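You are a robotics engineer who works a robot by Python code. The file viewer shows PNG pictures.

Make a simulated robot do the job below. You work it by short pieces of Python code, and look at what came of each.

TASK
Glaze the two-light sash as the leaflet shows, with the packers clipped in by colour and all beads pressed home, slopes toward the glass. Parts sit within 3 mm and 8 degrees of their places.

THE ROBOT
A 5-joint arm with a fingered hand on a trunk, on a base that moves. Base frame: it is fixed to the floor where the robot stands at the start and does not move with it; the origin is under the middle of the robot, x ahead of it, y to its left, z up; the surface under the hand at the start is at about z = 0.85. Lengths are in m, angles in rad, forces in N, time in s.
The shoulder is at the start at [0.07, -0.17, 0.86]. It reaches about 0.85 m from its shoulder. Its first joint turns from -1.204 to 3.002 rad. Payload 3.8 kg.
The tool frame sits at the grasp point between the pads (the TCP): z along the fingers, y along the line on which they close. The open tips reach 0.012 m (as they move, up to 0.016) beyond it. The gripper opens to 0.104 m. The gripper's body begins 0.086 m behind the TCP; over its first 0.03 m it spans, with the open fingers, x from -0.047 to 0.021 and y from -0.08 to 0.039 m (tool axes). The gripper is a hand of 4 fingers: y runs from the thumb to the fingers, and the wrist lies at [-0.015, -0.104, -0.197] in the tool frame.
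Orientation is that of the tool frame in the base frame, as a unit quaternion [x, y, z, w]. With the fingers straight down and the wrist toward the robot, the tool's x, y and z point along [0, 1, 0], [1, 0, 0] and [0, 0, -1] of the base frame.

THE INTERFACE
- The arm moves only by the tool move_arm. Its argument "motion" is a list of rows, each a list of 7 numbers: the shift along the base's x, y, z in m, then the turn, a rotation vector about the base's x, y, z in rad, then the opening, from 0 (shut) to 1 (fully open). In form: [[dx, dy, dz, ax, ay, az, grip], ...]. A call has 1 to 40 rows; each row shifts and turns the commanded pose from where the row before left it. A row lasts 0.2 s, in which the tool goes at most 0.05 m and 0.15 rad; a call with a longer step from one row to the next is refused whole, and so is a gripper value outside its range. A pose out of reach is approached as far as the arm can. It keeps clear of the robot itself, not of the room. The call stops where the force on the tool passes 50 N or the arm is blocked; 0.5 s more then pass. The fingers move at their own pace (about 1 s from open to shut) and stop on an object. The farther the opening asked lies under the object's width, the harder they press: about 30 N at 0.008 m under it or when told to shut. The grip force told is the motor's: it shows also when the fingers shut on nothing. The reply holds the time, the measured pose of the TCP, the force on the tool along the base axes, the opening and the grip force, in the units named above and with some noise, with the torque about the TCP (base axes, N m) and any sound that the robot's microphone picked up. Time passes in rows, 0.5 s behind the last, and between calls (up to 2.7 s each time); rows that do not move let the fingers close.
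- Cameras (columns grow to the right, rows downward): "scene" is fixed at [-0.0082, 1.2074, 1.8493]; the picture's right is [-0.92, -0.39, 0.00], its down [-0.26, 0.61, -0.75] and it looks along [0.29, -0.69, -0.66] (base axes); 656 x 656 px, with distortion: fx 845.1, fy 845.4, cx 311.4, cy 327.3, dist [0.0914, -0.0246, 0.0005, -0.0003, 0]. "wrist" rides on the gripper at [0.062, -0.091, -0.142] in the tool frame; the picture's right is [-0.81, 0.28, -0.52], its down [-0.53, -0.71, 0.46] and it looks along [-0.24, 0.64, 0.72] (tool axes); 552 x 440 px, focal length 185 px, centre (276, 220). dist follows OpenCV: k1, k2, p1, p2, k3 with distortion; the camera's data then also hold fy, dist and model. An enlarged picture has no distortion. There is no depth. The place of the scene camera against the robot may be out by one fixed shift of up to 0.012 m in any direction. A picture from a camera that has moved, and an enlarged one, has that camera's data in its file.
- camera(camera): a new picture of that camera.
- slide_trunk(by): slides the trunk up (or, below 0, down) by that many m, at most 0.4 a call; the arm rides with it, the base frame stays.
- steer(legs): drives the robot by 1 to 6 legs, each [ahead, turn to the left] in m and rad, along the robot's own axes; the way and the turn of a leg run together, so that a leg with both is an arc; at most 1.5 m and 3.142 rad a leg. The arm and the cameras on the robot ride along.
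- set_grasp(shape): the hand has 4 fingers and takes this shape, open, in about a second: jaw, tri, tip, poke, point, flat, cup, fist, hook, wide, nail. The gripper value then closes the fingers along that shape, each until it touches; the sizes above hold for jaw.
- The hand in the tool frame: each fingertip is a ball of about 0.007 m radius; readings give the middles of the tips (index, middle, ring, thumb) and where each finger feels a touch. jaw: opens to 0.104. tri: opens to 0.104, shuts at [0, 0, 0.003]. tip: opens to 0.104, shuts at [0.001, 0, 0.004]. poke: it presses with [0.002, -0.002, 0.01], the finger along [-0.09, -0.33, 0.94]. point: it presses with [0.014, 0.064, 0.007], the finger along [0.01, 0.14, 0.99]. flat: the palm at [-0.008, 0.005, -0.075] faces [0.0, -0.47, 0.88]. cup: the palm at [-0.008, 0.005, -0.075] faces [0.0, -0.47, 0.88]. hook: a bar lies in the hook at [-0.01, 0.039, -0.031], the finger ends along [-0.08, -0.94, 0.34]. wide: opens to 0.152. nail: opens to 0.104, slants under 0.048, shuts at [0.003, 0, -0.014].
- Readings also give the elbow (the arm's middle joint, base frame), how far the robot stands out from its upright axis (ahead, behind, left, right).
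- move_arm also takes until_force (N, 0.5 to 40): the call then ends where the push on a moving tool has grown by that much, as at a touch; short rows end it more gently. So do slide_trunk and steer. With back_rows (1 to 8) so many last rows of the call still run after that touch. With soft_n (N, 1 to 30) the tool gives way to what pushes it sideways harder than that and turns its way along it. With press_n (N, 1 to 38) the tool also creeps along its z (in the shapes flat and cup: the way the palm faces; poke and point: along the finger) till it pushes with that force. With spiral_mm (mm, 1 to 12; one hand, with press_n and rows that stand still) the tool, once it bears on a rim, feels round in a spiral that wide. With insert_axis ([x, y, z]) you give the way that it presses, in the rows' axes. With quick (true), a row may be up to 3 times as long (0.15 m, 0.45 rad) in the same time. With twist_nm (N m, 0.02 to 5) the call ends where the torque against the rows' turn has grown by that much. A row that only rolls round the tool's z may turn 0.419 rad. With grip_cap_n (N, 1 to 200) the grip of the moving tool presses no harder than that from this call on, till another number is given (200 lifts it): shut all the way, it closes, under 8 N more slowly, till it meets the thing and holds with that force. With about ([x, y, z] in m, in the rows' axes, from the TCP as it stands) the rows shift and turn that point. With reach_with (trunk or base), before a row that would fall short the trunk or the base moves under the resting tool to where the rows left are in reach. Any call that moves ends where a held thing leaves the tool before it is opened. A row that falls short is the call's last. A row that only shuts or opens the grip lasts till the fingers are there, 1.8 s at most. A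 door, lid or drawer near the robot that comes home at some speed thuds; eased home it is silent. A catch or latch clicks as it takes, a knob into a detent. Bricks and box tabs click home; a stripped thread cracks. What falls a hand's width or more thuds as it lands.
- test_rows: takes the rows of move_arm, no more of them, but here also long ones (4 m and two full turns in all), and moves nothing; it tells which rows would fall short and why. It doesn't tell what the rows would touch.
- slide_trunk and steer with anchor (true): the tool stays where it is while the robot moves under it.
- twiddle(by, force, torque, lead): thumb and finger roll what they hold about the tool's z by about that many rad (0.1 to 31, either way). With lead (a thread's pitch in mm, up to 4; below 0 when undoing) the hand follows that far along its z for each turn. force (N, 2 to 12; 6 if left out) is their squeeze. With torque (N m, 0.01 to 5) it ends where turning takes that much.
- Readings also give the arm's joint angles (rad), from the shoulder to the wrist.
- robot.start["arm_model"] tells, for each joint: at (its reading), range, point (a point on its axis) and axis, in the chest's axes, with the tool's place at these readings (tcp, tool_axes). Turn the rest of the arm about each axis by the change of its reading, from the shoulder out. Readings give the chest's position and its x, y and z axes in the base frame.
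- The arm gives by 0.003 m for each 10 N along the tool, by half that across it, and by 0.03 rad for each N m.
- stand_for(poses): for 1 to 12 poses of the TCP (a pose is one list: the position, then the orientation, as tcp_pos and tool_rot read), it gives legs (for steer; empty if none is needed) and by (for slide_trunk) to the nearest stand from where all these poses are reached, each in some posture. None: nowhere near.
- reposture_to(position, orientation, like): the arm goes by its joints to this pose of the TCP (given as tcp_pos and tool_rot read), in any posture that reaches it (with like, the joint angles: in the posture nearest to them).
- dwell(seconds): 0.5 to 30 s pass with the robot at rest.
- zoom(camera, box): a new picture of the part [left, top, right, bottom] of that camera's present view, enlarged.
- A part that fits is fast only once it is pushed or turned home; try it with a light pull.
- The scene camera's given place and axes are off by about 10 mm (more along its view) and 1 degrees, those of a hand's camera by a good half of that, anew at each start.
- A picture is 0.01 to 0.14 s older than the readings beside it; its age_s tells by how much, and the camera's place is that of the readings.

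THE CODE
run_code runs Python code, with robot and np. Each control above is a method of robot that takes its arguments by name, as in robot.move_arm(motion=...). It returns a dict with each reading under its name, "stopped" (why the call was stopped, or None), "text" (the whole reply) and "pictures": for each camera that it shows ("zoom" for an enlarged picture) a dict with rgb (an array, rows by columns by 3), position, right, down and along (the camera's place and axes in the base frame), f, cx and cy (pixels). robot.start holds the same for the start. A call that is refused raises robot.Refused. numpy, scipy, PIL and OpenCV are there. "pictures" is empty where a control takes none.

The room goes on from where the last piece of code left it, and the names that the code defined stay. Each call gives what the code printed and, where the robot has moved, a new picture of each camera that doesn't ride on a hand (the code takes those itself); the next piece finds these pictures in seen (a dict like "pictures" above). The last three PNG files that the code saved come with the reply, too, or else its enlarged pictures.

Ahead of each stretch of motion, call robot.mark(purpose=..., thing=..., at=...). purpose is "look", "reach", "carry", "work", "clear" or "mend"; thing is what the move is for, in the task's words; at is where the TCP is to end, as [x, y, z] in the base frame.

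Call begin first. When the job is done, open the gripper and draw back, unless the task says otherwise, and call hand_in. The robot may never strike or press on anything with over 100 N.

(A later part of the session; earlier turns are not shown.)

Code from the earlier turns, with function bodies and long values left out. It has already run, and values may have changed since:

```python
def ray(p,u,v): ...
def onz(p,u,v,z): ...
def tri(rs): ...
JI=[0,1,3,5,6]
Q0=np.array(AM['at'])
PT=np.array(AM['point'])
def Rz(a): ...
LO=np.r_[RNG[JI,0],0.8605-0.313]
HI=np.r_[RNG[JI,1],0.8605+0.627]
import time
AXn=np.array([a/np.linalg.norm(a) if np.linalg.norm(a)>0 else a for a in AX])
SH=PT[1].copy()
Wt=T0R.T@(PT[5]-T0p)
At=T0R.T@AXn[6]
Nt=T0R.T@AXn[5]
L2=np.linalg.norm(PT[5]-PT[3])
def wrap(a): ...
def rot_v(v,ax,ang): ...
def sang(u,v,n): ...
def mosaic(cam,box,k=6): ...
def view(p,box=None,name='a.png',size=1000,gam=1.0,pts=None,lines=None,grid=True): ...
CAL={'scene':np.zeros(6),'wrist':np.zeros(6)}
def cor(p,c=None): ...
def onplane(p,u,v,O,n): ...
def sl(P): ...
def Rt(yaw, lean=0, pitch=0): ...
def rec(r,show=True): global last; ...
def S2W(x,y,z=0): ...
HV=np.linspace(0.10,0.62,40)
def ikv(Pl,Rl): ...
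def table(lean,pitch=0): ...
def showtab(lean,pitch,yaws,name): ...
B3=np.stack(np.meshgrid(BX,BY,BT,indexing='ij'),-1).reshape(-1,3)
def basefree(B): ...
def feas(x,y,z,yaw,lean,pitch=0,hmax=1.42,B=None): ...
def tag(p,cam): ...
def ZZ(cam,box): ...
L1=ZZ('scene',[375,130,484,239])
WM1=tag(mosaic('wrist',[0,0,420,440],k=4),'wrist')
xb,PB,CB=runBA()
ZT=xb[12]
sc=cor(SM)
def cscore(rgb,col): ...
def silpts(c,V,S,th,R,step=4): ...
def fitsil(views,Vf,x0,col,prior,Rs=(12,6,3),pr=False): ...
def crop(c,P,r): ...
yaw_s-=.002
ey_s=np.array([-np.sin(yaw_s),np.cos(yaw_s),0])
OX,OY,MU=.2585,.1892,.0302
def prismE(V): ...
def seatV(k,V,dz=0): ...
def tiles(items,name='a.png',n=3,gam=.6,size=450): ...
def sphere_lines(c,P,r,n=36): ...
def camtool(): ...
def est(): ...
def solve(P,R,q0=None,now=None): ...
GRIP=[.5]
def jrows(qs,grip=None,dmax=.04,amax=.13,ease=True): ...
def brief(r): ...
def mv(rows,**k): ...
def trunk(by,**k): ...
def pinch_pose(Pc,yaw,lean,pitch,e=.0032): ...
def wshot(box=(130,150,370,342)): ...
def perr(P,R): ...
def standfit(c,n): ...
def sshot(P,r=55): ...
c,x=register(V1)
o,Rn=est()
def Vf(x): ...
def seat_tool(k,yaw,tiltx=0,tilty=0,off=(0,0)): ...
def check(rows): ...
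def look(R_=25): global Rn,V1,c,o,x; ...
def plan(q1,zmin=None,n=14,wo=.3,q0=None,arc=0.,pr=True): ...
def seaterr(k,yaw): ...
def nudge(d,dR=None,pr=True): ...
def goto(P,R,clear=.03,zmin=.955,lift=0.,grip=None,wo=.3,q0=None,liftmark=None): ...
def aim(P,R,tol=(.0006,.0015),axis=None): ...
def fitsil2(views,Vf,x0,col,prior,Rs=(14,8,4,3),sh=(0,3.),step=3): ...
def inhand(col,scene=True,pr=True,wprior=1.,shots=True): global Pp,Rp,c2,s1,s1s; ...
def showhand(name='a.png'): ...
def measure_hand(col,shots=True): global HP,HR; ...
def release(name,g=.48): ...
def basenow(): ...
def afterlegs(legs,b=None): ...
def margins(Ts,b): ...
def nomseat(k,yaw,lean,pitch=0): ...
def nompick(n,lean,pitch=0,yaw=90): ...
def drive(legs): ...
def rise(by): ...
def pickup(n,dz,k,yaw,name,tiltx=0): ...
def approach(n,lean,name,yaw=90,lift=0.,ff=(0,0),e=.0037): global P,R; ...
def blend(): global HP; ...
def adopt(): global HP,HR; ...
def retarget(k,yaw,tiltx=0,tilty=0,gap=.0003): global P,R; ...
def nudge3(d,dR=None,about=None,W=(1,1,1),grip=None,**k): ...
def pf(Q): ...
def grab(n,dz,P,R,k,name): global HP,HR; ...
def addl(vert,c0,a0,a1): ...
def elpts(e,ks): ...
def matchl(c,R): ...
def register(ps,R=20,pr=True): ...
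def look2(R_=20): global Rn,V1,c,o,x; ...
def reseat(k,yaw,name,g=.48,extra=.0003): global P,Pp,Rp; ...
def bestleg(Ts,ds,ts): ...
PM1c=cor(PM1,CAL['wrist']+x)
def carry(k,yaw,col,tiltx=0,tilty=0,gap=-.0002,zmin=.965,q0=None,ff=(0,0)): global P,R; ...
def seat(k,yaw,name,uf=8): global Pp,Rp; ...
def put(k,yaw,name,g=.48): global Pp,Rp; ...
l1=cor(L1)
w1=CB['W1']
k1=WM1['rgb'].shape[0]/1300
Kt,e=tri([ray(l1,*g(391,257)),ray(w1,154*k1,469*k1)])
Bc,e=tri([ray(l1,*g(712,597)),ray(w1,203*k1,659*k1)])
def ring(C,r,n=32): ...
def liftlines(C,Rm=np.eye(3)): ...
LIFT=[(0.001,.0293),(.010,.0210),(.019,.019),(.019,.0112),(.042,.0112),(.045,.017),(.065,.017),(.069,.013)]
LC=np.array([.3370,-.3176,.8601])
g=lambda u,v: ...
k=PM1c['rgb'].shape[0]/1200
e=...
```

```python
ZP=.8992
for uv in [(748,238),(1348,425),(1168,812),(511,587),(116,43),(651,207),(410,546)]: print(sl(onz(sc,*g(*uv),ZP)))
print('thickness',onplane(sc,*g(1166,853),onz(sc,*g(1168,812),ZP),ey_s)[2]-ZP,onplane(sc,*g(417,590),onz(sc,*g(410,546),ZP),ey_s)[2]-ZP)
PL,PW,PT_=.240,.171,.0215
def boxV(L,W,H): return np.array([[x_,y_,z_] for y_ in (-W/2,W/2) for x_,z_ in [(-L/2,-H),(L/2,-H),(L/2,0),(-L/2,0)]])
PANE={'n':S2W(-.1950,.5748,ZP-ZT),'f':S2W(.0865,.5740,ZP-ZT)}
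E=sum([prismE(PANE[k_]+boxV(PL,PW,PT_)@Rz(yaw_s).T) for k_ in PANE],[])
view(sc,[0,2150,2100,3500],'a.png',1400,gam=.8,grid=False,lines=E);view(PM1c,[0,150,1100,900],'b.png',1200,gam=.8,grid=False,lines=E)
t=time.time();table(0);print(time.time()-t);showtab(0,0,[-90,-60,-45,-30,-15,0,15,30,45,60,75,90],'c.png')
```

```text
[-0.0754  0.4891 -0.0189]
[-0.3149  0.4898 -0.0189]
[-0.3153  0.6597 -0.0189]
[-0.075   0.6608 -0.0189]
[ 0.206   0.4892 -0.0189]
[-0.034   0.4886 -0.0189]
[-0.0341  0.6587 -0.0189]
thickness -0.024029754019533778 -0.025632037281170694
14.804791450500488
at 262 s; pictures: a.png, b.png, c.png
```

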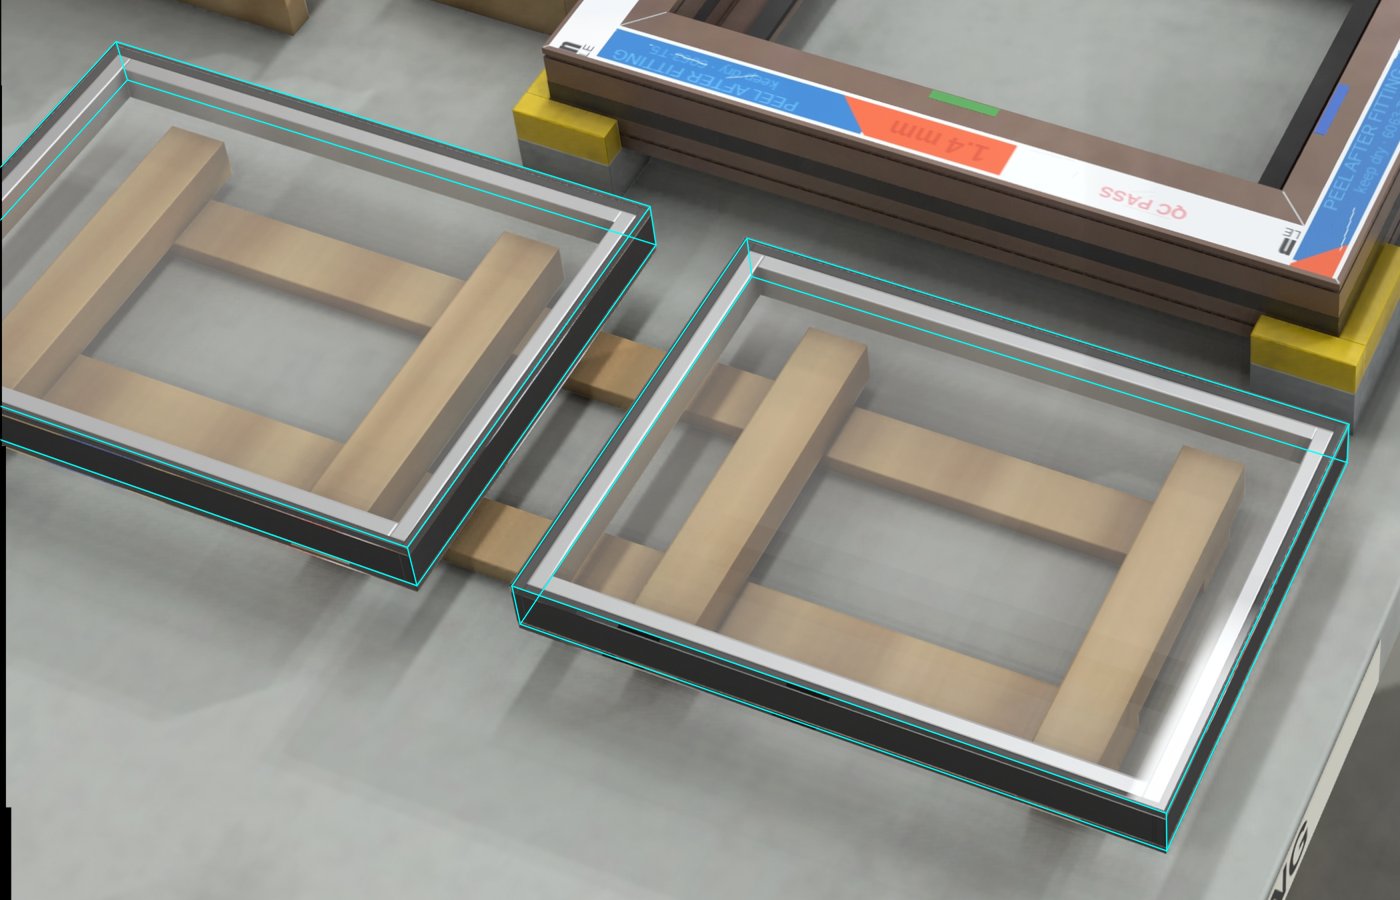

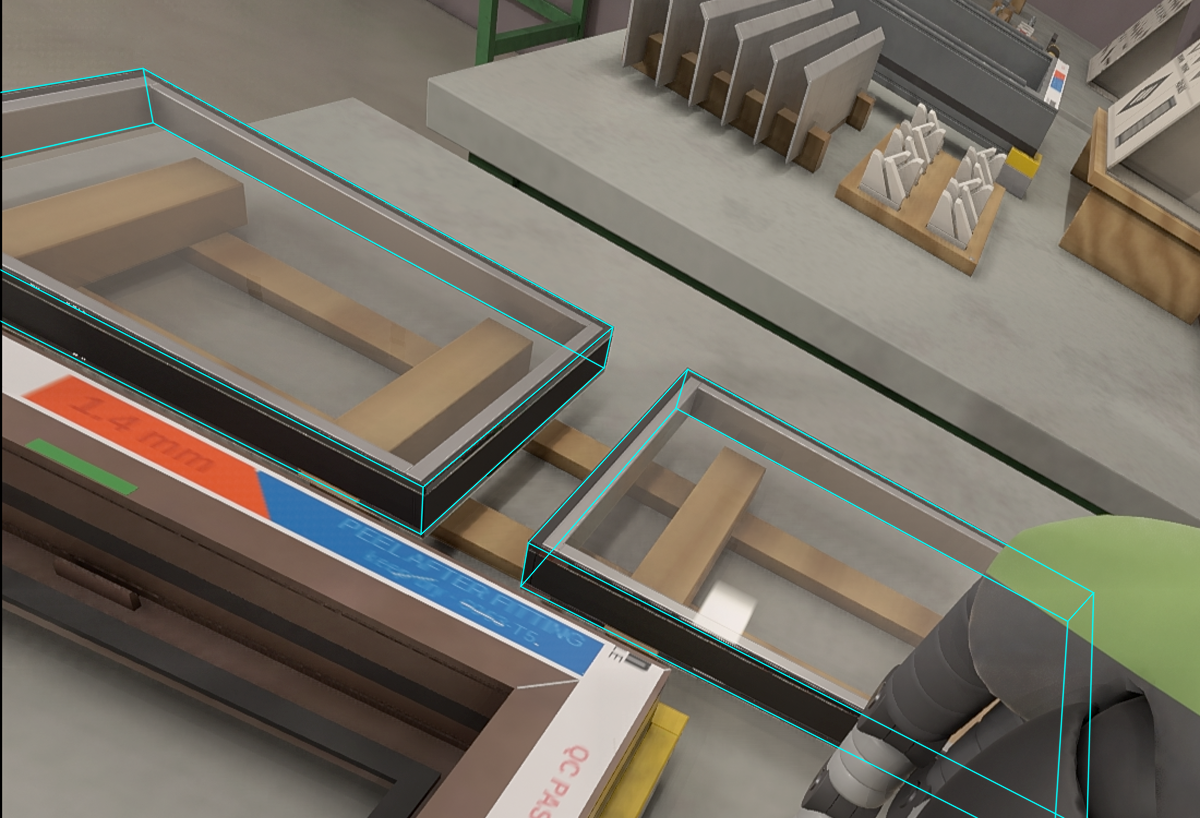

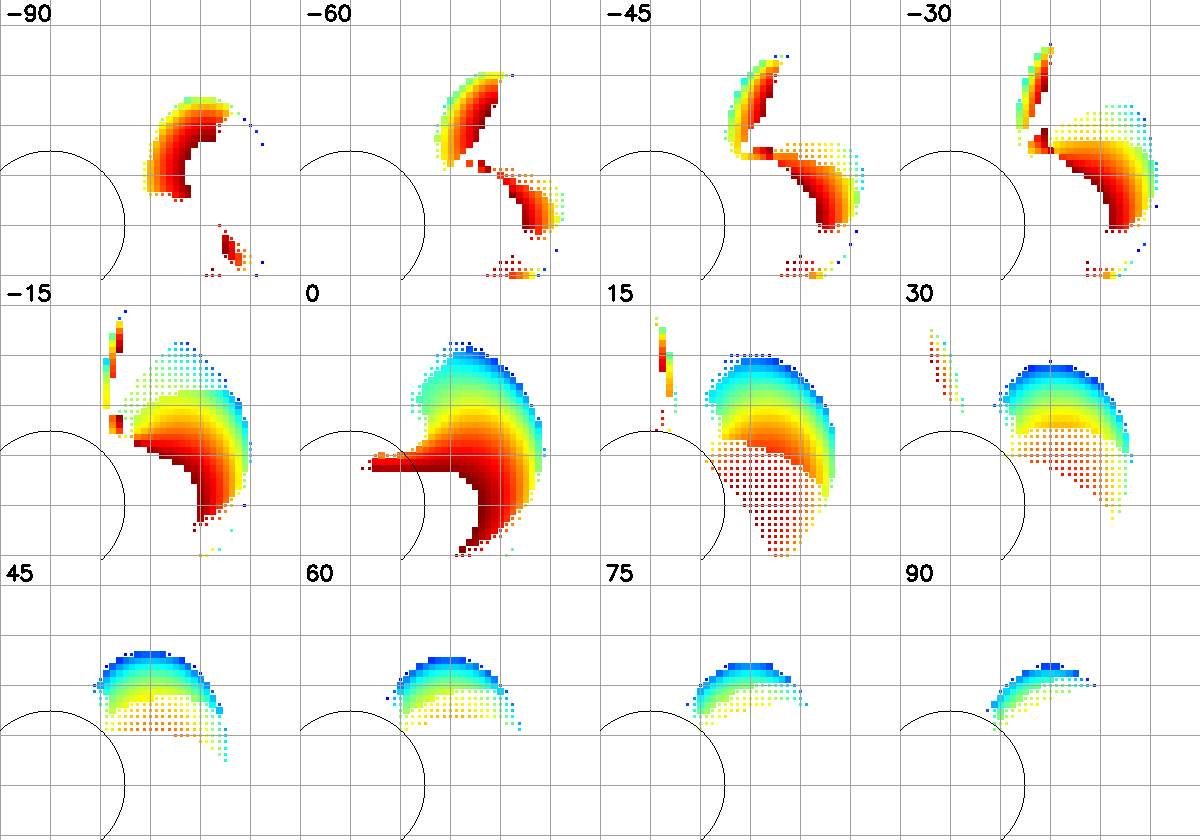

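```python
PL,PW,PT_=.2403,.1706,.0225
LIGHT={'R':S2W(-OX/2,OY/2,-.0378+PT_),'L':S2W(-OX/2,1.5*OY+MU,-.0378+PT_)}
GZ=.055+.0035
b=basenow();out=[]
for t in np.arange(-80,-20,5):
    for ps in np.arange(-30,60,7.5):
        bb=afterlegs([(0,np.radians(t))]);yw=np.degrees(bb[2])+ps;q,h,m=margins([(LC+[0,0,GZ],Rt(yw))],bb);out.append((m[0],t,ps,h[0]))
out=np.array(sorted(out,reverse=True));print(out[:4]);print([out[(out[:,1]==t)][0] for t in (-60,-55,-50,-45,-40)])
# near pane -> left light from one stand
res_=[]
for yw in np.arange(60,140,7.5):
    m=np.minimum(feas(*PANE['n'][:2],ZP+GZ,yw,0,hmax=1.40),feas(*LIGHT['L'][:2],ZP+GZ,yw,0,hmax=1.40))
    ok=(np.abs(B3[:,0]+.029-(B3[:,1]+.112)/np.tan(np.radians(np.clip(B3[:,2],20,160))))<.015)&(B3[:,2]>20)
    i=np.argmax(np.where(ok,m,-1));res_.append((round(m[i],2),yw,B3[i].round(2).tolist()))
print(sorted(res_,reverse=True)[:5])
```

```text
[[  0.2408 -70.      52.5      1.2779]
 [  0.2267 -55.       0.       1.3833]
 [  0.2142 -55.      -7.5      1.3865]
 [  0.1942 -70.      45.       1.2768]]
[array([  0.1892, -60.    ,  15.    ,   1.3415]), array([  0.2267, -55.    ,   0.    ,   1.3833]), array([  0.1061, -50.    ,  22.5   ,   1.4134]), array([  0.0347, -45.    ,  30.    ,   1.4313]), array([ -0.0143, -40.    ,  37.5   ,   1.4411])]
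[(np.float64(0.19), np.float64(67.5), [0.0, 0.04, 75.0]), (np.float64(0.18), np.float64(60.0), [0.0, 0.04, 82.5]), (np.float64(0.12), np.float64(97.5), [-0.02, -0.1, 97.5]), (np.float64(0.11), np.float64(90.0), [-0.02, -0.1, 97.5]), (np.float64(0.09), np.float64(105.0), [-0.02, -0.02, 90.0])]
at 262 s; pictures: none, as the robot has not moved
```

```python
rise(.085)
robot.mark(purpose='reach',thing='suction lifter',at=(LC+[0,0,GZ]).tolist())
r=rec(robot.set_grasp(shape='tri'),False);GRIP[0]=1.;print(r['fingertips'])
drive([(0,np.radians(-55))])
YL=np.degrees(basenow()[2])+4;R=Rt(YL);P=LC+[0,0,GZ]
goto(P,R,clear=.04,zmin=.965,grip=.55);print(last['fingertips'])
look2();perr(P,R)
V2=ZZ('wrist',[150,180,400,380]);c2=cor(V2,CAL['wrist']+x);s1=sshot(LC+[0,0,.07])
view(c2,None,'a.png',1000,gam=.8,grid=False,lines=liftlines(LC));view(s1,None,'b.png',900,gam=.8,grid=False,lines=liftlines(LC))
```

```text
t 263.6 tcp [0.5468, 0.1022, 0.9822] F [-0.4, -0.4, 0.0] w 0.05 ff 0.1 chest 1.4436 {}
[[0.0081, 0.0596, 0.0028], [-0.0087, 0.0531, 0.0045], [-0.025, -0.0064, -0.0562], [0.0001, -0.0595, 0.0021]]
t 267.5 tcp [0.474, -0.4608, 0.9811] F [-0.5, -0.1, -0.1] w 0.0985 ff 0.0 chest 1.4436 {}
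base [-0.0259 -0.1099 20.2544]
plan: turn-off 0.2 deg, max tilt 10.1, zmin 0.969, step max 0.04 mean 0.04, side 0.001
t 269.9 tcp [0.3396, -0.3162, 0.9819] F [-0.1, -1.0, -0.1] w 0.0564 ff 0.1 chest 1.4438 {}
[[0.0085, 0.0354, 0.0034], [-0.0079, 0.0352, 0.0039], [-0.025, -0.0064, -0.0562], [0.0002, -0.0365, 0.0036]]
reg pts 12 lines 54 rms 0.40 off mm [-1.1147 -1.0986  0.7584] mrad [ 0.6244 -0.3946  1.0922]
err mm [ 1.7636  0.9177 64.0954] deg [-0.1583 -0.2701  0.2814]
at 270 s; pictures: scene, a.png, b.png
```

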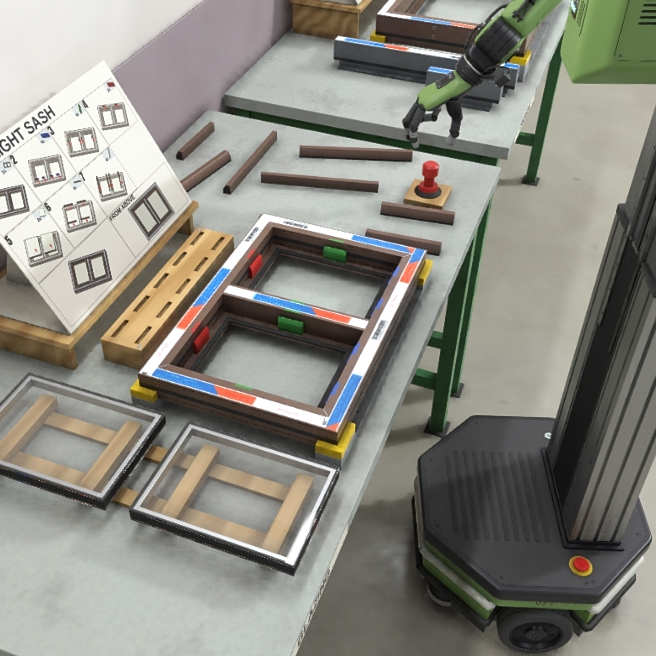

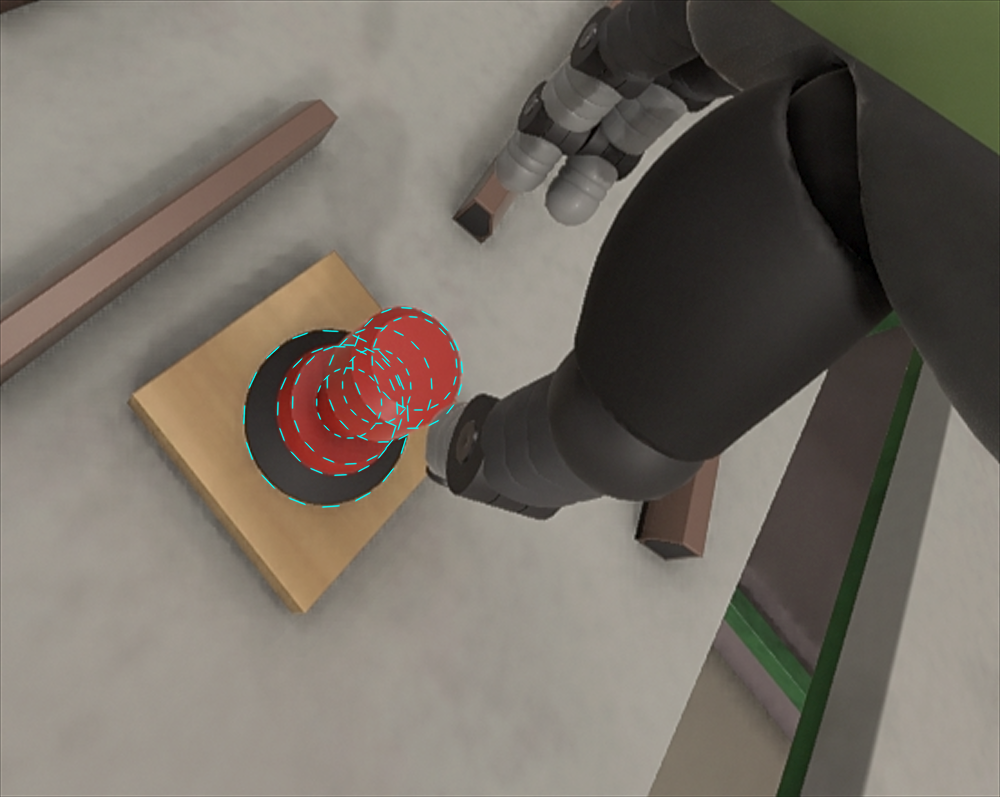

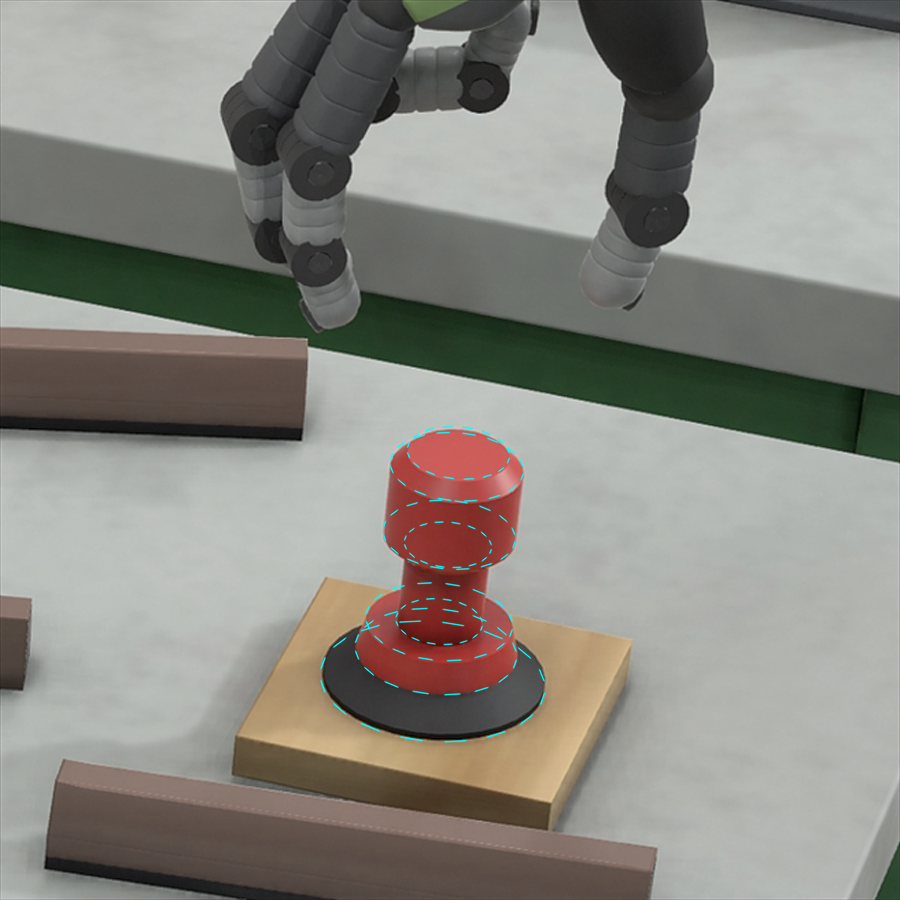

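```python
BM1=cor(tag(mosaic('wrist',[0,60,420,440],k=4),'wrist'),CAL['wrist']+x)
P=LC+[0,0,GZ]-R@[0,.0007,0]
nudge(P-o);o_,R_=perr(P,R)
trunk(P[2]-o_[2],until_force=4)
r=mv([[0,0,0,0,0,0,.2]],grip_cap_n=30);print(r['fingertips'])
robot.mark(purpose='carry',thing='suction lifter',at=(PANE['n']+[0,0,GZ]).tolist())
r=trunk(.095);print(r['contact_force'])
look2();V2=ZZ('wrist',[190,200,350,328]);c2=cor(V2,CAL['wrist']+x);s1=sshot(o-[0,0,.02])
LH=np.array([0,.0007,GZ]);LR=R.T
E=liftlines(o+Rn@LH,Rn@LR)
view(c2,None,'a.png',900,gam=.8,grid=False,lines=E);view(s1,[130,100,530,500],'b.png',900,gam=.8,grid=False,lines=E)
```

```text
t 270.6 tcp [0.3363, -0.3172, 0.9795] F [0.1, 0.0, 0.6] w 0.0565 ff 0.1 chest 1.4438 {}
err mm [-2.1678 -2.045  60.8936] deg [-0.2971 -0.2919  0.2274]
t 274.8 tcp [0.3373, -0.3183, 0.9182] F [-0.2, -0.7, 0.9] w 0.0565 ff 0.1 chest 1.3835 {}
t 276.1 tcp [0.3373, -0.3185, 0.918] F [-0.4, -1.0, -0.7] w 0.0249 ff 22.8 chest 1.3835 {'mean force': [0.0, 0.18, 0.1], 'touch': [[0.0068, 0.0169, 0.0034], [-0.0058, 0.0161, 0.004], None, [0.0001, -0.0155, 0.0029]]}
[[0.009, 0.0204, 0.0036], [-0.0093, 0.0194, 0.002], [-0.0246, -0.0062, -0.0604], [-0.0003, -0.0219, 0.0025]]
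t 277.8 tcp [0.336, -0.3183, 1.0123] F [0.3, -0.6, -0.1] w 0.0244 ff 13.9 chest 1.4793 {'touch': [[0.005, 0.0134, 0.004], [-0.0076, 0.0158, 0.0037], None, [-0.0003, -0.0172, 0.0034]]}
[0.3, -0.6, -0.1]
reg pts 14 lines 60 rms 0.30 off mm [-0.2584 -0.1844  0.7263] mrad [ 0.4367 -0.4763  0.3422]
at 278 s; pictures: scene, a.png, b.png
```

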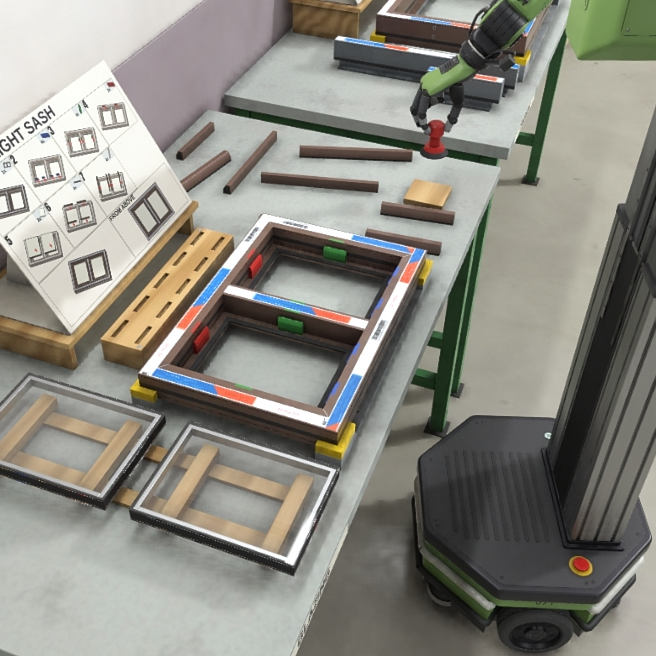

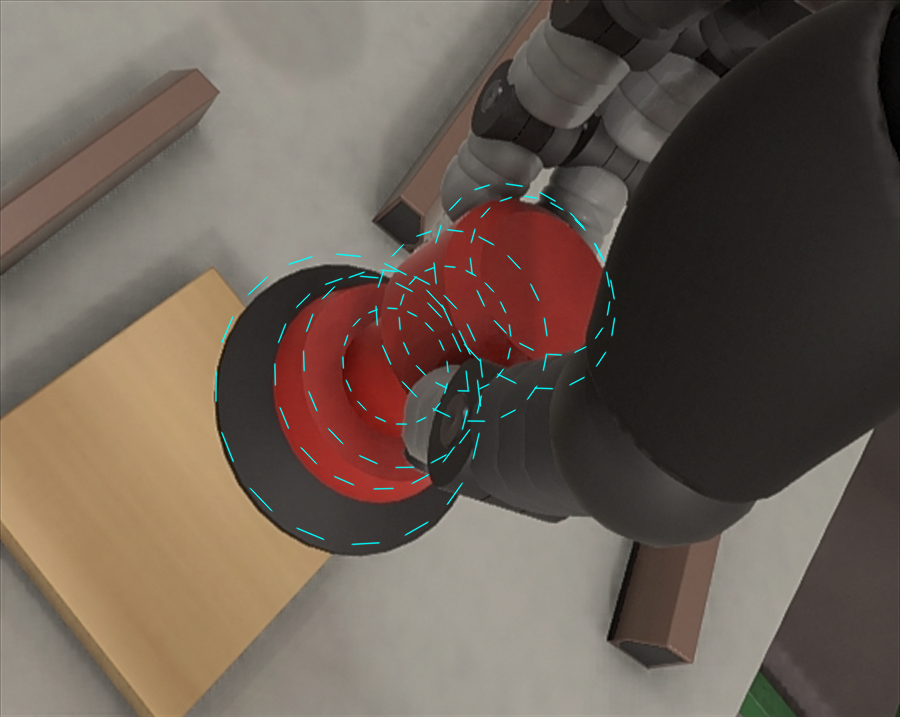

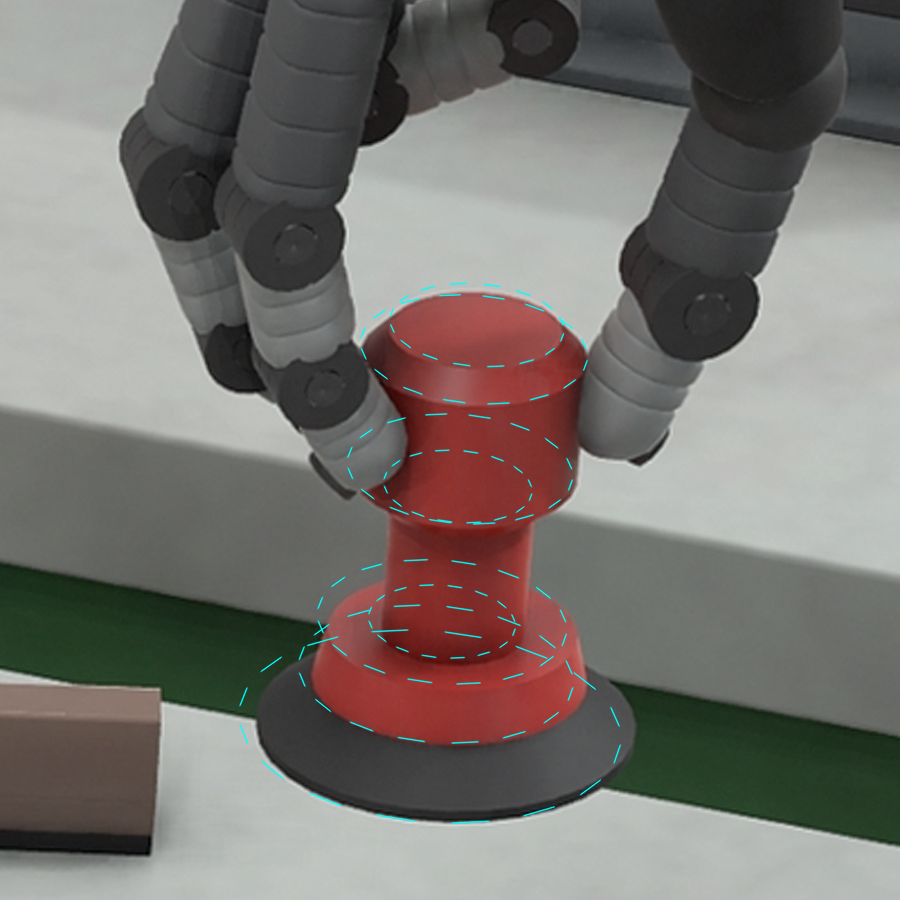

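```python
def marg_many(Ts,Bs,hmax=1.44):
    Pl=[];Rl=[];Zs=[]
    for b in Bs:
        Rb=Rz(b[2])
        for P_,R_ in (Ts(b) if callable(Ts) else Ts): Pl.append((Rb.T@(np.array(P_)-[b[0],b[1],0]))[:2]);Rl.append(Rb.T@R_);Zs.append(P_[2])
    q,h,m=ikv(np.array(Pl),np.array(Rl));h=h+np.array(Zs);m=np.minimum(m,(hmax-h)*4);n=len(Bs)
    return m.reshape(n,-1),h.reshape(n,-1),q.reshape(n,-1,5)
b0=basenow();C=[]
for t1 in np.arange(45,80,5):
    for d in np.arange(.04,.26,.02):
        for t2 in (-15,-7.5,0,7.5,15):
            bb=afterlegs([(0,np.radians(t1)),(d,np.radians(t2))],b0)
            for ps in (-15,-7.5,0,7.5,15,22.5): C.append((t1,d,t2,ps,*bb))
C=np.array(C);C=C[basefree(np.c_[C[:,4:6],np.degrees(C[:,6])])>.02]
Bs=[(*r_[4:],r_[3]) for r_ in C]
m,h,q=marg_many(lambda b:[(Pz+[0,0,GZ],Rt(np.degrees(b[2])+b[3])) for Pz in (PANE['n'],LIGHT['L'],PANE['f'])],Bs,1.425)
for sel in (slice(0,2),slice(0,3)):
    o_=np.argsort(-m[:,sel].min(1))[:4]
    for i in o_: print(C[i].round(3),m[i].round(2),h[i].round(3),q[i,:2].round(2).tolist())
```

```text
[ 65.      0.18   -7.5   -15.     -0.001   0.068   1.358] [0.22 0.21 0.02] [1.37  1.369 1.224] [[0.31, 0.16, 1.71, -1.39, 0.26], [-0.95, 1.6, 2.28, -0.87, 1.82]]
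[ 45.      0.16   15.    -15.      0.02    0.042   1.402] [0.28 0.19 0.03] [1.356 1.357 1.223] [[0.35, 0.16, 1.69, -1.42, 0.26], [-0.96, 1.7, 2.32, -0.91, 1.91]]
[ 65.      0.16   -7.5   -15.     -0.004   0.048   1.358] [0.38 0.18 0.01] [1.33  1.358 1.2  ] [[0.41, 0.16, 1.71, -1.49, 0.25], [-0.97, 1.77, 2.27, -0.86, 1.99]]
[ 45.      0.18   15.    -15.      0.026   0.061   1.402] [0.26 0.18 0.04] [1.359 1.368 1.245] [[0.29, 0.17, 1.77, -1.44, 0.27], [-0.93, 1.52, 2.34, -0.92, 1.73]]
[55.     0.22   0.    -7.5    0.029  0.103  1.314] [0.34 0.15 0.13] [1.339 1.371 1.228] [[0.26, 0.08, 1.91, -1.53, 0.14], [-0.92, 1.41, 2.36, -0.87, 1.52]]
[55.     0.24   0.    -7.5    0.034  0.122  1.314] [0.27 0.11 0.14] [1.358 1.398 1.247] [[0.18, 0.09, 1.95, -1.49, 0.14], [-0.9, 1.2, 2.32, -0.83, 1.3]]
[55.     0.2    0.    -7.5    0.023  0.083  1.314] [0.42 0.14 0.1 ] [1.313 1.354 1.207] [[0.35, 0.08, 1.88, -1.59, 0.13], [-0.93, 1.61, 2.37, -0.88, 1.71]]
[55.     0.18   0.    -7.5    0.018  0.064  1.314] [0.33 0.15 0.06] [1.274 1.343 1.181] [[0.46, 0.08, 1.85, -1.67, 0.12], [-0.95, 1.77, 2.36, -0.87, 1.88]]
at 278 s; pictures: none, as the robot has not moved
```

```python
import inspect
def ikv(Pl,Rl,j2min=None):
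    j2min=J2MIN[0] if j2min is None else j2min
    N=len(Pl);W=np.c_[Pl,np.zeros(N)]+Rl@Wt;a=Rl@At;nt=Rl@Nt
    best=np.full(N,-9.);bq=np.zeros((N,5));bh=np.zeros(N)
    def ev(W,a,h,sn,sb):
        Wh=W-h[...,None]*np.array([0,0,1.])
        n=np.cross(Wh-SH,a);n=sn*n/(np.linalg.norm(n,axis=-1,keepdims=True)+1e-12)
        b=np.cross(AXn[0],n);b=sb*b/(np.linalg.norm(b,axis=-1,keepdims=True)+1e-12)
        d1=sang(AXn[1],b,AXn[0]);d2=sang(rot_v(AXn[3],AXn[0],d1),n,b)
        T=lambda v: rot_v(rot_v(v,AXn[0],d1),b,d2)
        E=SH+T(PT[3]-SH)
        return np.linalg.norm(Wh-E,axis=-1)-L2,Wh,n,d1,d2,T,E
    for sn in (1,-1):
        for sb in (1,-1):
            res=ev(W[:,None],a[:,None],np.broadcast_to(HV,(N,len(HV))),sn,sb)[0]
            I,J=np.where((res[:,:-1]*res[:,1:]<0)&(np.abs(np.diff(res,axis=1))<0.06))
            if not len(I): continue
            w=res[I,J]/(res[I,J]-res[I,J+1]);h=HV[J]+w*(HV[1]-HV[0]);slope=np.abs(res[I,J]-res[I,J+1])/(HV[1]-HV[0])
            r,Wh,n,d1,d2,T,E=ev(W[I],a[I],h,sn,sb)
            d4=sang(T(PT[5]-PT[3]),Wh-E,n);d6=sang(rot_v(T(AXn[6]),n,d4),a[I],n);d7=sang(n,nt[I],a[I])
            q=Q0[JI]+np.stack([d1,d2,d4,d6,d7],1);mid=(LO[:5]+HI[:5])/2;q=wrap(q-mid)+mid
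            m=np.minimum(q-LO[:5],HI[:5]-q);m[:,2]=np.minimum(q[:,2]-.25,HI[2]-q[:,2]);m[:,1]=np.minimum(m[:,1],q[:,1]-j2min);m=m.min(1)
            m=np.minimum(m,(slope-.1)*1.0);m=np.minimum(m,(h-0.15)*4)
            o=np.argsort(m);I,m,q,h=I[o],m[o],q[o],h[o];u=m>best[I]
            best[I[u]]=m[u];bq[I[u]]=q[u];bh[I[u]]=h[u]
    return bq,bh,best
J2MIN=[.4]
C=[]
for t1 in np.arange(55,90,5):
    for d in np.arange(.04,.26,.02):
        for t2 in (-15,-7.5,0,7.5,15):
            bb=afterlegs([(0,np.radians(t1)),(d,np.radians(t2))],b0)
            for ps in (-7.5,0,5,10,15,22.5): C.append((t1,d,t2,ps,*bb))
C=np.array(C);C=C[basefree(np.c_[C[:,4:6],np.degrees(C[:,6])])>.02]
Bs=[(*r_[4:],r_[3]) for r_ in C]
m,h,q=marg_many(lambda b:[(Pz+[0,0,GZ],Rt(np.degrees(b[2])+b[3])) for Pz in (PANE['n'],LIGHT['L'],PANE['f'])],Bs,1.44)
for sel in (slice(0,2),slice(0,3)):
    o_=np.argsort(-m[:,sel].min(1))[:4]
    for i in o_: print(C[i].round(3),m[i].round(2),h[i].round(3),q[i,:2].round(2).tolist())
```

```text
[70.     0.08   0.    15.    -0.028 -0.03   1.576] [ 0.1   0.09 -9.  ] [1.132 1.417 0.958] [[-0.74, 2.46, 1.45, 0.38, 2.27], [-0.94, 1.55, 1.74, -0.01, 1.34]]
[ 85.      0.08  -15.     15.     -0.038  -0.031   1.576] [ 0.09  0.09 -9.  ] [1.13  1.417 0.958] [[-0.75, 2.45, 1.41, 0.41, 2.25], [-0.94, 1.55, 1.7, 0.03, 1.34]]
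[70.     0.08   0.    10.    -0.028 -0.03   1.576] [ 0.1   0.09 -9.  ] [1.163 1.418 0.958] [[-0.8, 2.47, 1.49, 0.25, 2.33], [-0.94, 1.53, 1.77, -0.09, 1.39]]
[ 85.      0.08  -15.     10.     -0.038  -0.031   1.576] [ 0.11  0.09 -9.  ] [1.162 1.419 0.958] [[-0.8, 2.45, 1.45, 0.28, 2.32], [-0.94, 1.53, 1.73, -0.05, 1.39]]
[60.     0.14   7.5   -7.5   -0.013  0.029  1.532] [ 0.   -0.01  0.  ] [1.295 1.443 1.108] [[-1.05, 2.56, 1.75, -0.32, 2.67], [-0.91, 1.29, 1.94, -0.45, 1.39]]
[60.     0.22   0.    15.     0.01   0.107  1.402] [-0.   -0.02  0.06] [1.191 1.445 1.122] [[-0.7, 2.57, 2.04, -0.18, 2.38], [-0.99, 1.3, 1.99, -0.26, 1.09]]
[70.     0.18  -7.5    0.    -0.016  0.069  1.445] [-0.03 -0.01  0.02] [1.257 1.441 1.113] [[-0.92, 2.59, 1.89, -0.31, 2.59], [-0.93, 1.3, 1.97, -0.4, 1.3]]
[55.     0.2    7.5   10.     0.011  0.086  1.445] [ 0.01 -0.03  0.11] [1.216 1.447 1.136] [[-0.77, 2.55, 1.99, -0.23, 2.42], [-0.96, 1.28, 1.99, -0.31, 1.13]]
at 278 s; pictures: none, as the robot has not moved
```

```python
import inspect
p=robot.camera(camera='scene')['pictures']['scene'];view(p,name='a.png',size=1000)
print(PANE,LIGHT,LO,HI,LH,LR,GZ)
```

```text
{'n': array([0.351 , 0.578 , 0.8992]), 'f': array([0.6324, 0.5814, 0.8992])} {'R': array([0.4239, 0.0988, 0.9028]), 'L': array([0.4206, 0.3182, 0.9028])} [-1.1519 -0.4014  0.0349 -2.0071 -3.002   0.5475] [2.9671 2.5656 2.5133 2.0071 3.002  1.4875] [0.     0.0007 0.0585] [[-0.4108  0.9117  0.    ]
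 [ 0.9117  0.4108  0.    ]
 [ 0.      0.     -1.    ]] 0.0585
at 278 s; pictures: a.png
```

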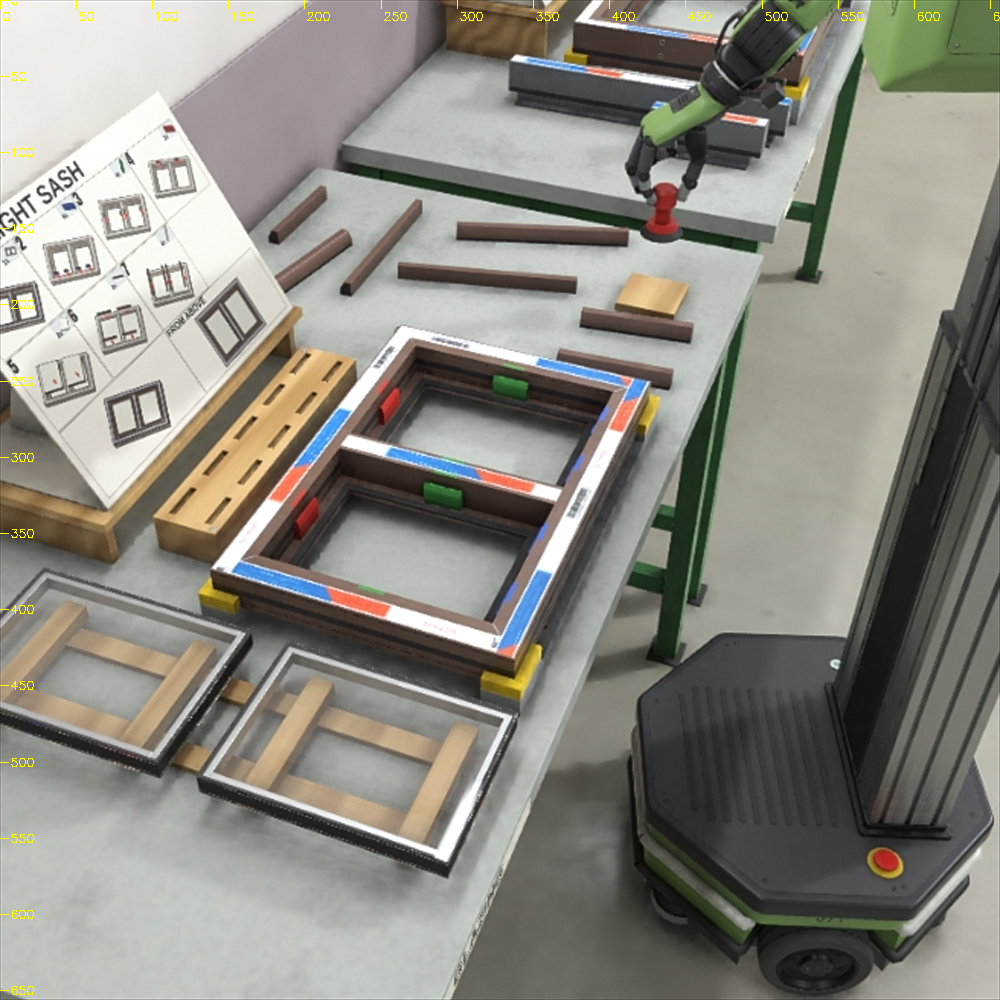

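```python
z=ZZ('scene',[0,200,110,310]);view(z,name='a.png',size=1000,grid=False)
z=ZZ('scene',[385,75,495,185]);view(z,name='b.png',size=1000,grid=False)
print(robot.start['text'][:3000])
```

```text
time_s: 0.0
tcp_pos: [0.5955, -0.0509, 1.1107]
tool_rot: [0.707, 0.707, 0.0, 0.0]
contact_force: [0.2, 0.2, 0.1]
torque: [0.03, -0.02, 0.0]
gripper_width: 0.1035
finger_force: 0.0
shape: jaw
fingertips: [[0.006, 0.0576, 0.0033], [-0.0114, 0.059, 0.0038], [-0.028, 0.0589, -0.0005], [0.0, -0.0582, 0.002]]
joint angles: [2.217, -0.169, 0.0, 0.368, 0.0, -1.937, 0.169]
elbow: [0.3179, -0.1131, 1.0836]
trunk travel left (down, up): [-0.313, 0.627]
robot x, y, heading: [-0.0015, 0.0021, 0.002]
stands out: [0.672, 0.272, 0.309, 0.309]
chest position: [-0.0002, 0.001, 0.8605]
chest axes: [[1.0, 0.0, 0.0], [0.0, 1.0, 0.0001], [0.0, -0.0001, 1.0]]
at 278 s; pictures: a.png, b.png
```

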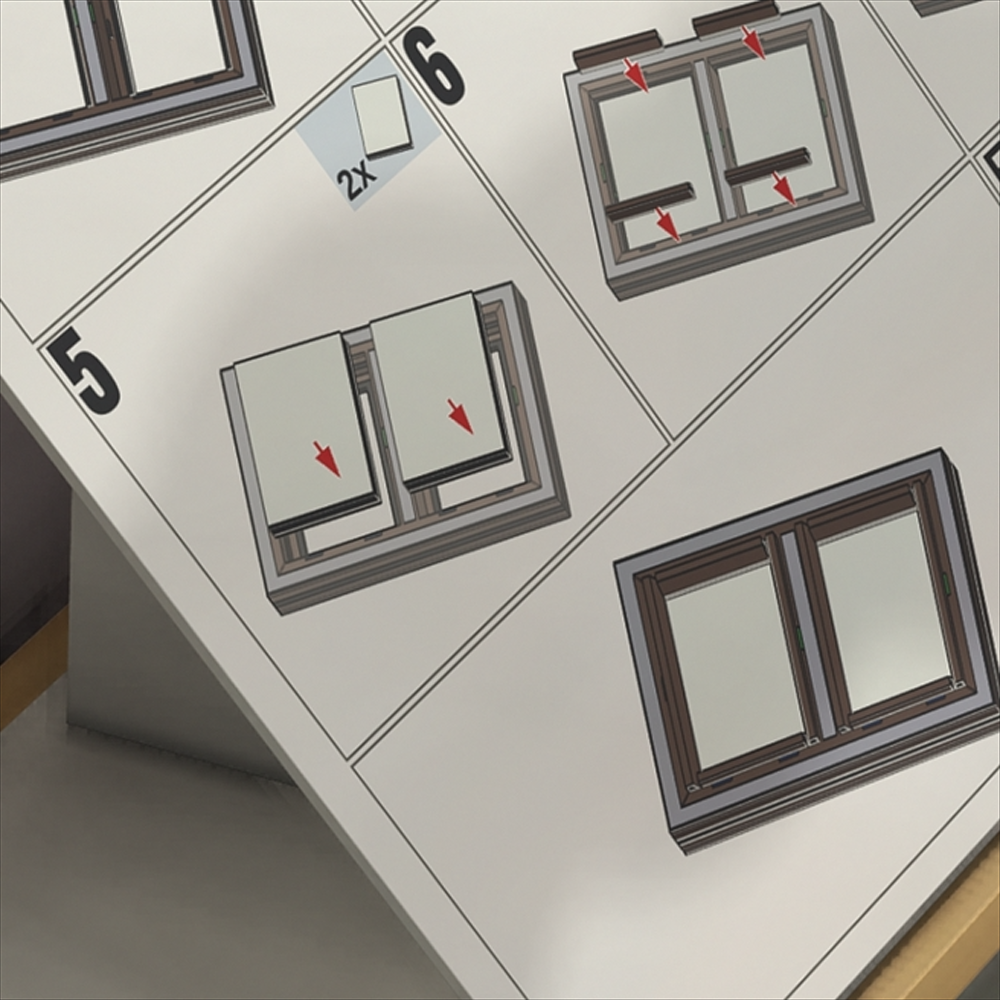

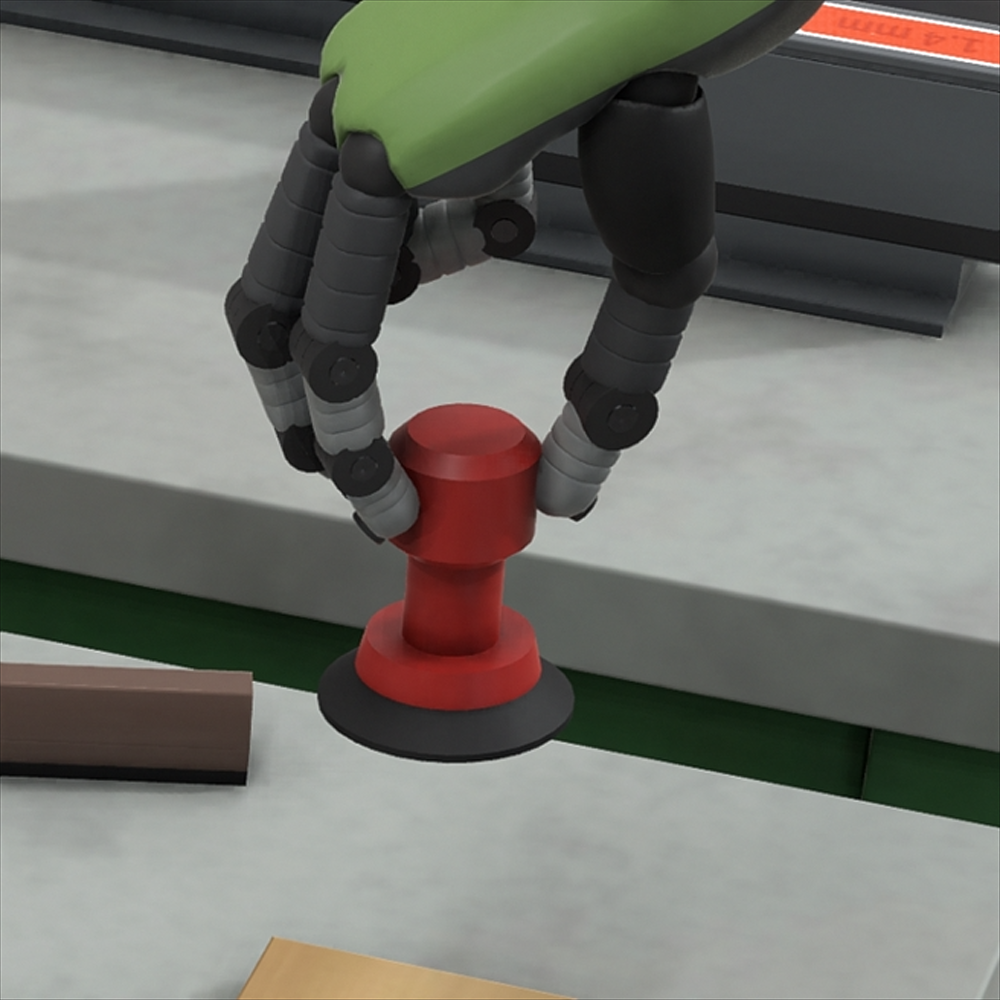

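```python
b0=basenow();print(b0*[1,1,57.3])
up_=np.array([0,0,GZ])
ys=np.arange(-.25,.31,.05)
for psi in (0,10,20,30,45):
    print('psi',psi, 'ys',np.round(ys,2))
    Ts=[(PANE['n']+up_,Rt(90+psi)),(LIGHT['L']+up_,Rt(90+psi)),(PANE['f']+up_,Rt(90+psi)),(LIGHT['R']+up_,Rt(90+psi))]
    m_,h_,q_=marg_many(Ts,[np.array([-0.028,y_,np.pi/2]) for y_ in ys],hmax=1.40)
    for i,n in enumerate(['near','L','far','R']):
        print('  %-5s'%n,' '.join('%5.2f/%4.2f'%(a,b) if a>-1 else '    -     ' for a,b in zip(m_[:,i],h_[:,i])))
```

```text
[-0.0273 -0.1101 20.3047]
psi 0 ys [-0.25 -0.2  -0.15 -0.1  -0.05 -0.    0.05  0.1   0.15  0.2   0.25  0.3 ]
  near      -          -          -      -0.08/1.13  0.01/1.20  0.12/1.24  0.23/1.28  0.23/1.31  0.23/1.34  0.13/1.37 -0.01/1.40 -0.20/1.45
  L      0.23/1.25  0.23/1.29  0.23/1.33  0.14/1.37 -0.01/1.40 -0.16/1.44 -0.32/1.48 -0.48/1.52 -0.61/1.55 -0.72/1.58     -          -     
  far       -          -          -          -          -          -          -       0.23/1.20  0.23/1.27  0.23/1.32  0.15/1.36  0.01/1.40
  R     -0.07/1.42 -0.23/1.46 -0.38/1.50 -0.53/1.53 -0.66/1.56     -          -          -          -      -0.87/1.57 -0.70/1.56 -0.63/1.56
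psi 10 ys [-0.25 -0.2  -0.15 -0.1  -0.05 -0.    0.05  0.1   0.15  0.2   0.25  0.3 ]
  near      -          -          -          -       0.04/1.12  0.17/1.20  0.30/1.26  0.28/1.30  0.26/1.34  0.11/1.37 -0.03/1.41 -0.19/1.45
  L      0.30/1.22  0.28/1.27  0.26/1.32  0.15/1.36 -0.01/1.40 -0.15/1.44 -0.29/1.47 -0.42/1.50 -0.52/1.53 -0.61/1.55 -0.67/1.57 -0.71/1.58
  far       -          -          -          -          -          -          -       0.06/1.13  0.25/1.24  0.24/1.30  0.22/1.34  0.09/1.38
  R     -0.07/1.42 -0.21/1.45 -0.34/1.49 -0.46/1.52 -0.56/1.54 -0.64/1.56 -0.69/1.57 -0.71/1.58 -0.71/1.58 -0.68/1.57 -0.62/1.56 -0.52/1.53
psi 20 ys [-0.25 -0.2  -0.15 -0.1  -0.05 -0.    0.05  0.1   0.15  0.2   0.25  0.3 ]
  near      -          -          -          -          -       0.18/1.16  0.33/1.24  0.31/1.29  0.26/1.33  0.11/1.37 -0.04/1.41 -0.17/1.44
  L      0.26/1.18  0.32/1.26  0.28/1.31  0.17/1.36  0.01/1.40 -0.13/1.43 -0.26/1.46 -0.37/1.49 -0.46/1.51 -0.52/1.53 -0.57/1.54 -0.60/1.55
  far       -          -          -          -          -          -          -          -       0.16/1.18  0.24/1.26  0.21/1.32  0.18/1.35
  R     -0.05/1.41 -0.18/1.45 -0.30/1.48 -0.40/1.50 -0.48/1.52 -0.54/1.54 -0.58/1.55 -0.60/1.55 -0.59/1.55 -0.56/1.54 -0.49/1.52 -0.40/1.50
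psi 30 ys [-0.25 -0.2  -0.15 -0.1  -0.05 -0.    0.05  0.1   0.15  0.2   0.25  0.3 ]
  near      -          -          -          -          -      -0.04/1.10  0.34/1.21  0.33/1.28  0.27/1.33  0.11/1.37 -0.03/1.41 -0.15/1.44
  L      0.04/1.12  0.35/1.23  0.29/1.30  0.20/1.35  0.03/1.39 -0.10/1.43 -0.22/1.46 -0.32/1.48 -0.40/1.50 -0.45/1.51 -0.49/1.52 -0.51/1.53
  far       -          -          -          -          -          -          -          -          -       0.22/1.22  0.20/1.28  0.17/1.33
  R     -0.02/1.41 -0.15/1.44 -0.26/1.47 -0.35/1.49 -0.42/1.51 -0.47/1.52 -0.50/1.52 -0.51/1.53 -0.49/1.52 -0.45/1.51 -0.38/1.50 -0.28/1.47
psi 45 ys [-0.25 -0.2  -0.15 -0.1  -0.05 -0.    0.05  0.1   0.15  0.2   0.25  0.3 ]
  near      -          -          -          -          -          -       0.22/1.16  0.35/1.26  0.27/1.32  0.14/1.36 -0.00/1.40 -0.12/1.43
  L         -       0.29/1.18  0.30/1.27  0.23/1.33  0.09/1.38 -0.05/1.41 -0.17/1.44 -0.26/1.46 -0.32/1.48 -0.37/1.49 -0.40/1.50 -0.40/1.50
  far       -          -          -          -          -          -          -          -          -          -       0.17/1.22  0.12/1.28
  R      0.03/1.39 -0.10/1.42 -0.20/1.45 -0.28/1.47 -0.34/1.49 -0.38/1.50 -0.40/1.50 -0.40/1.50 -0.37/1.49 -0.32/1.48 -0.34/1.46 -0.39/1.43
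at 278 s; pictures: none, as the robot has not moved
```

```python
Pn=PANE['n']+up_
robot.mark(purpose='carry',thing='suction lifter to the first pane',at=[float(v) for v in Pn])
b0=basenow();legs=[(0,np.pi/2-b0[2]),(0.175,0)];print(afterlegs(legs))
drive(legs)
c=look();print(o)
view(c,name='a.png',size=1000,lines=prismE(PANE['n']+boxV(PL,PW,PT_)@Rz(yaw_s).T))
```

```text
[-0.0273  0.0649  1.5708]
t 282.7 tcp [0.2945, 0.3366, 1.0117] F [-1.0, -0.4, -1.4] w 0.0253 ff 15.9 chest 1.4773 {'touch': [[0.0063, 0.0139, 0.0036], [-0.0083, 0.0162, 0.0034], None, [-0.0001, -0.0166, 0.0033]]}
base [-0.0272  0.0675 89.9144]
reg pts 4 lines 20 rms 0.11 off mm [-1.4281 -0.028  -0.1171] mrad [0.0148 0.3866 0.2447]
[0.2925 0.3364 1.0126]
at 283 s; pictures: scene, a.png
```

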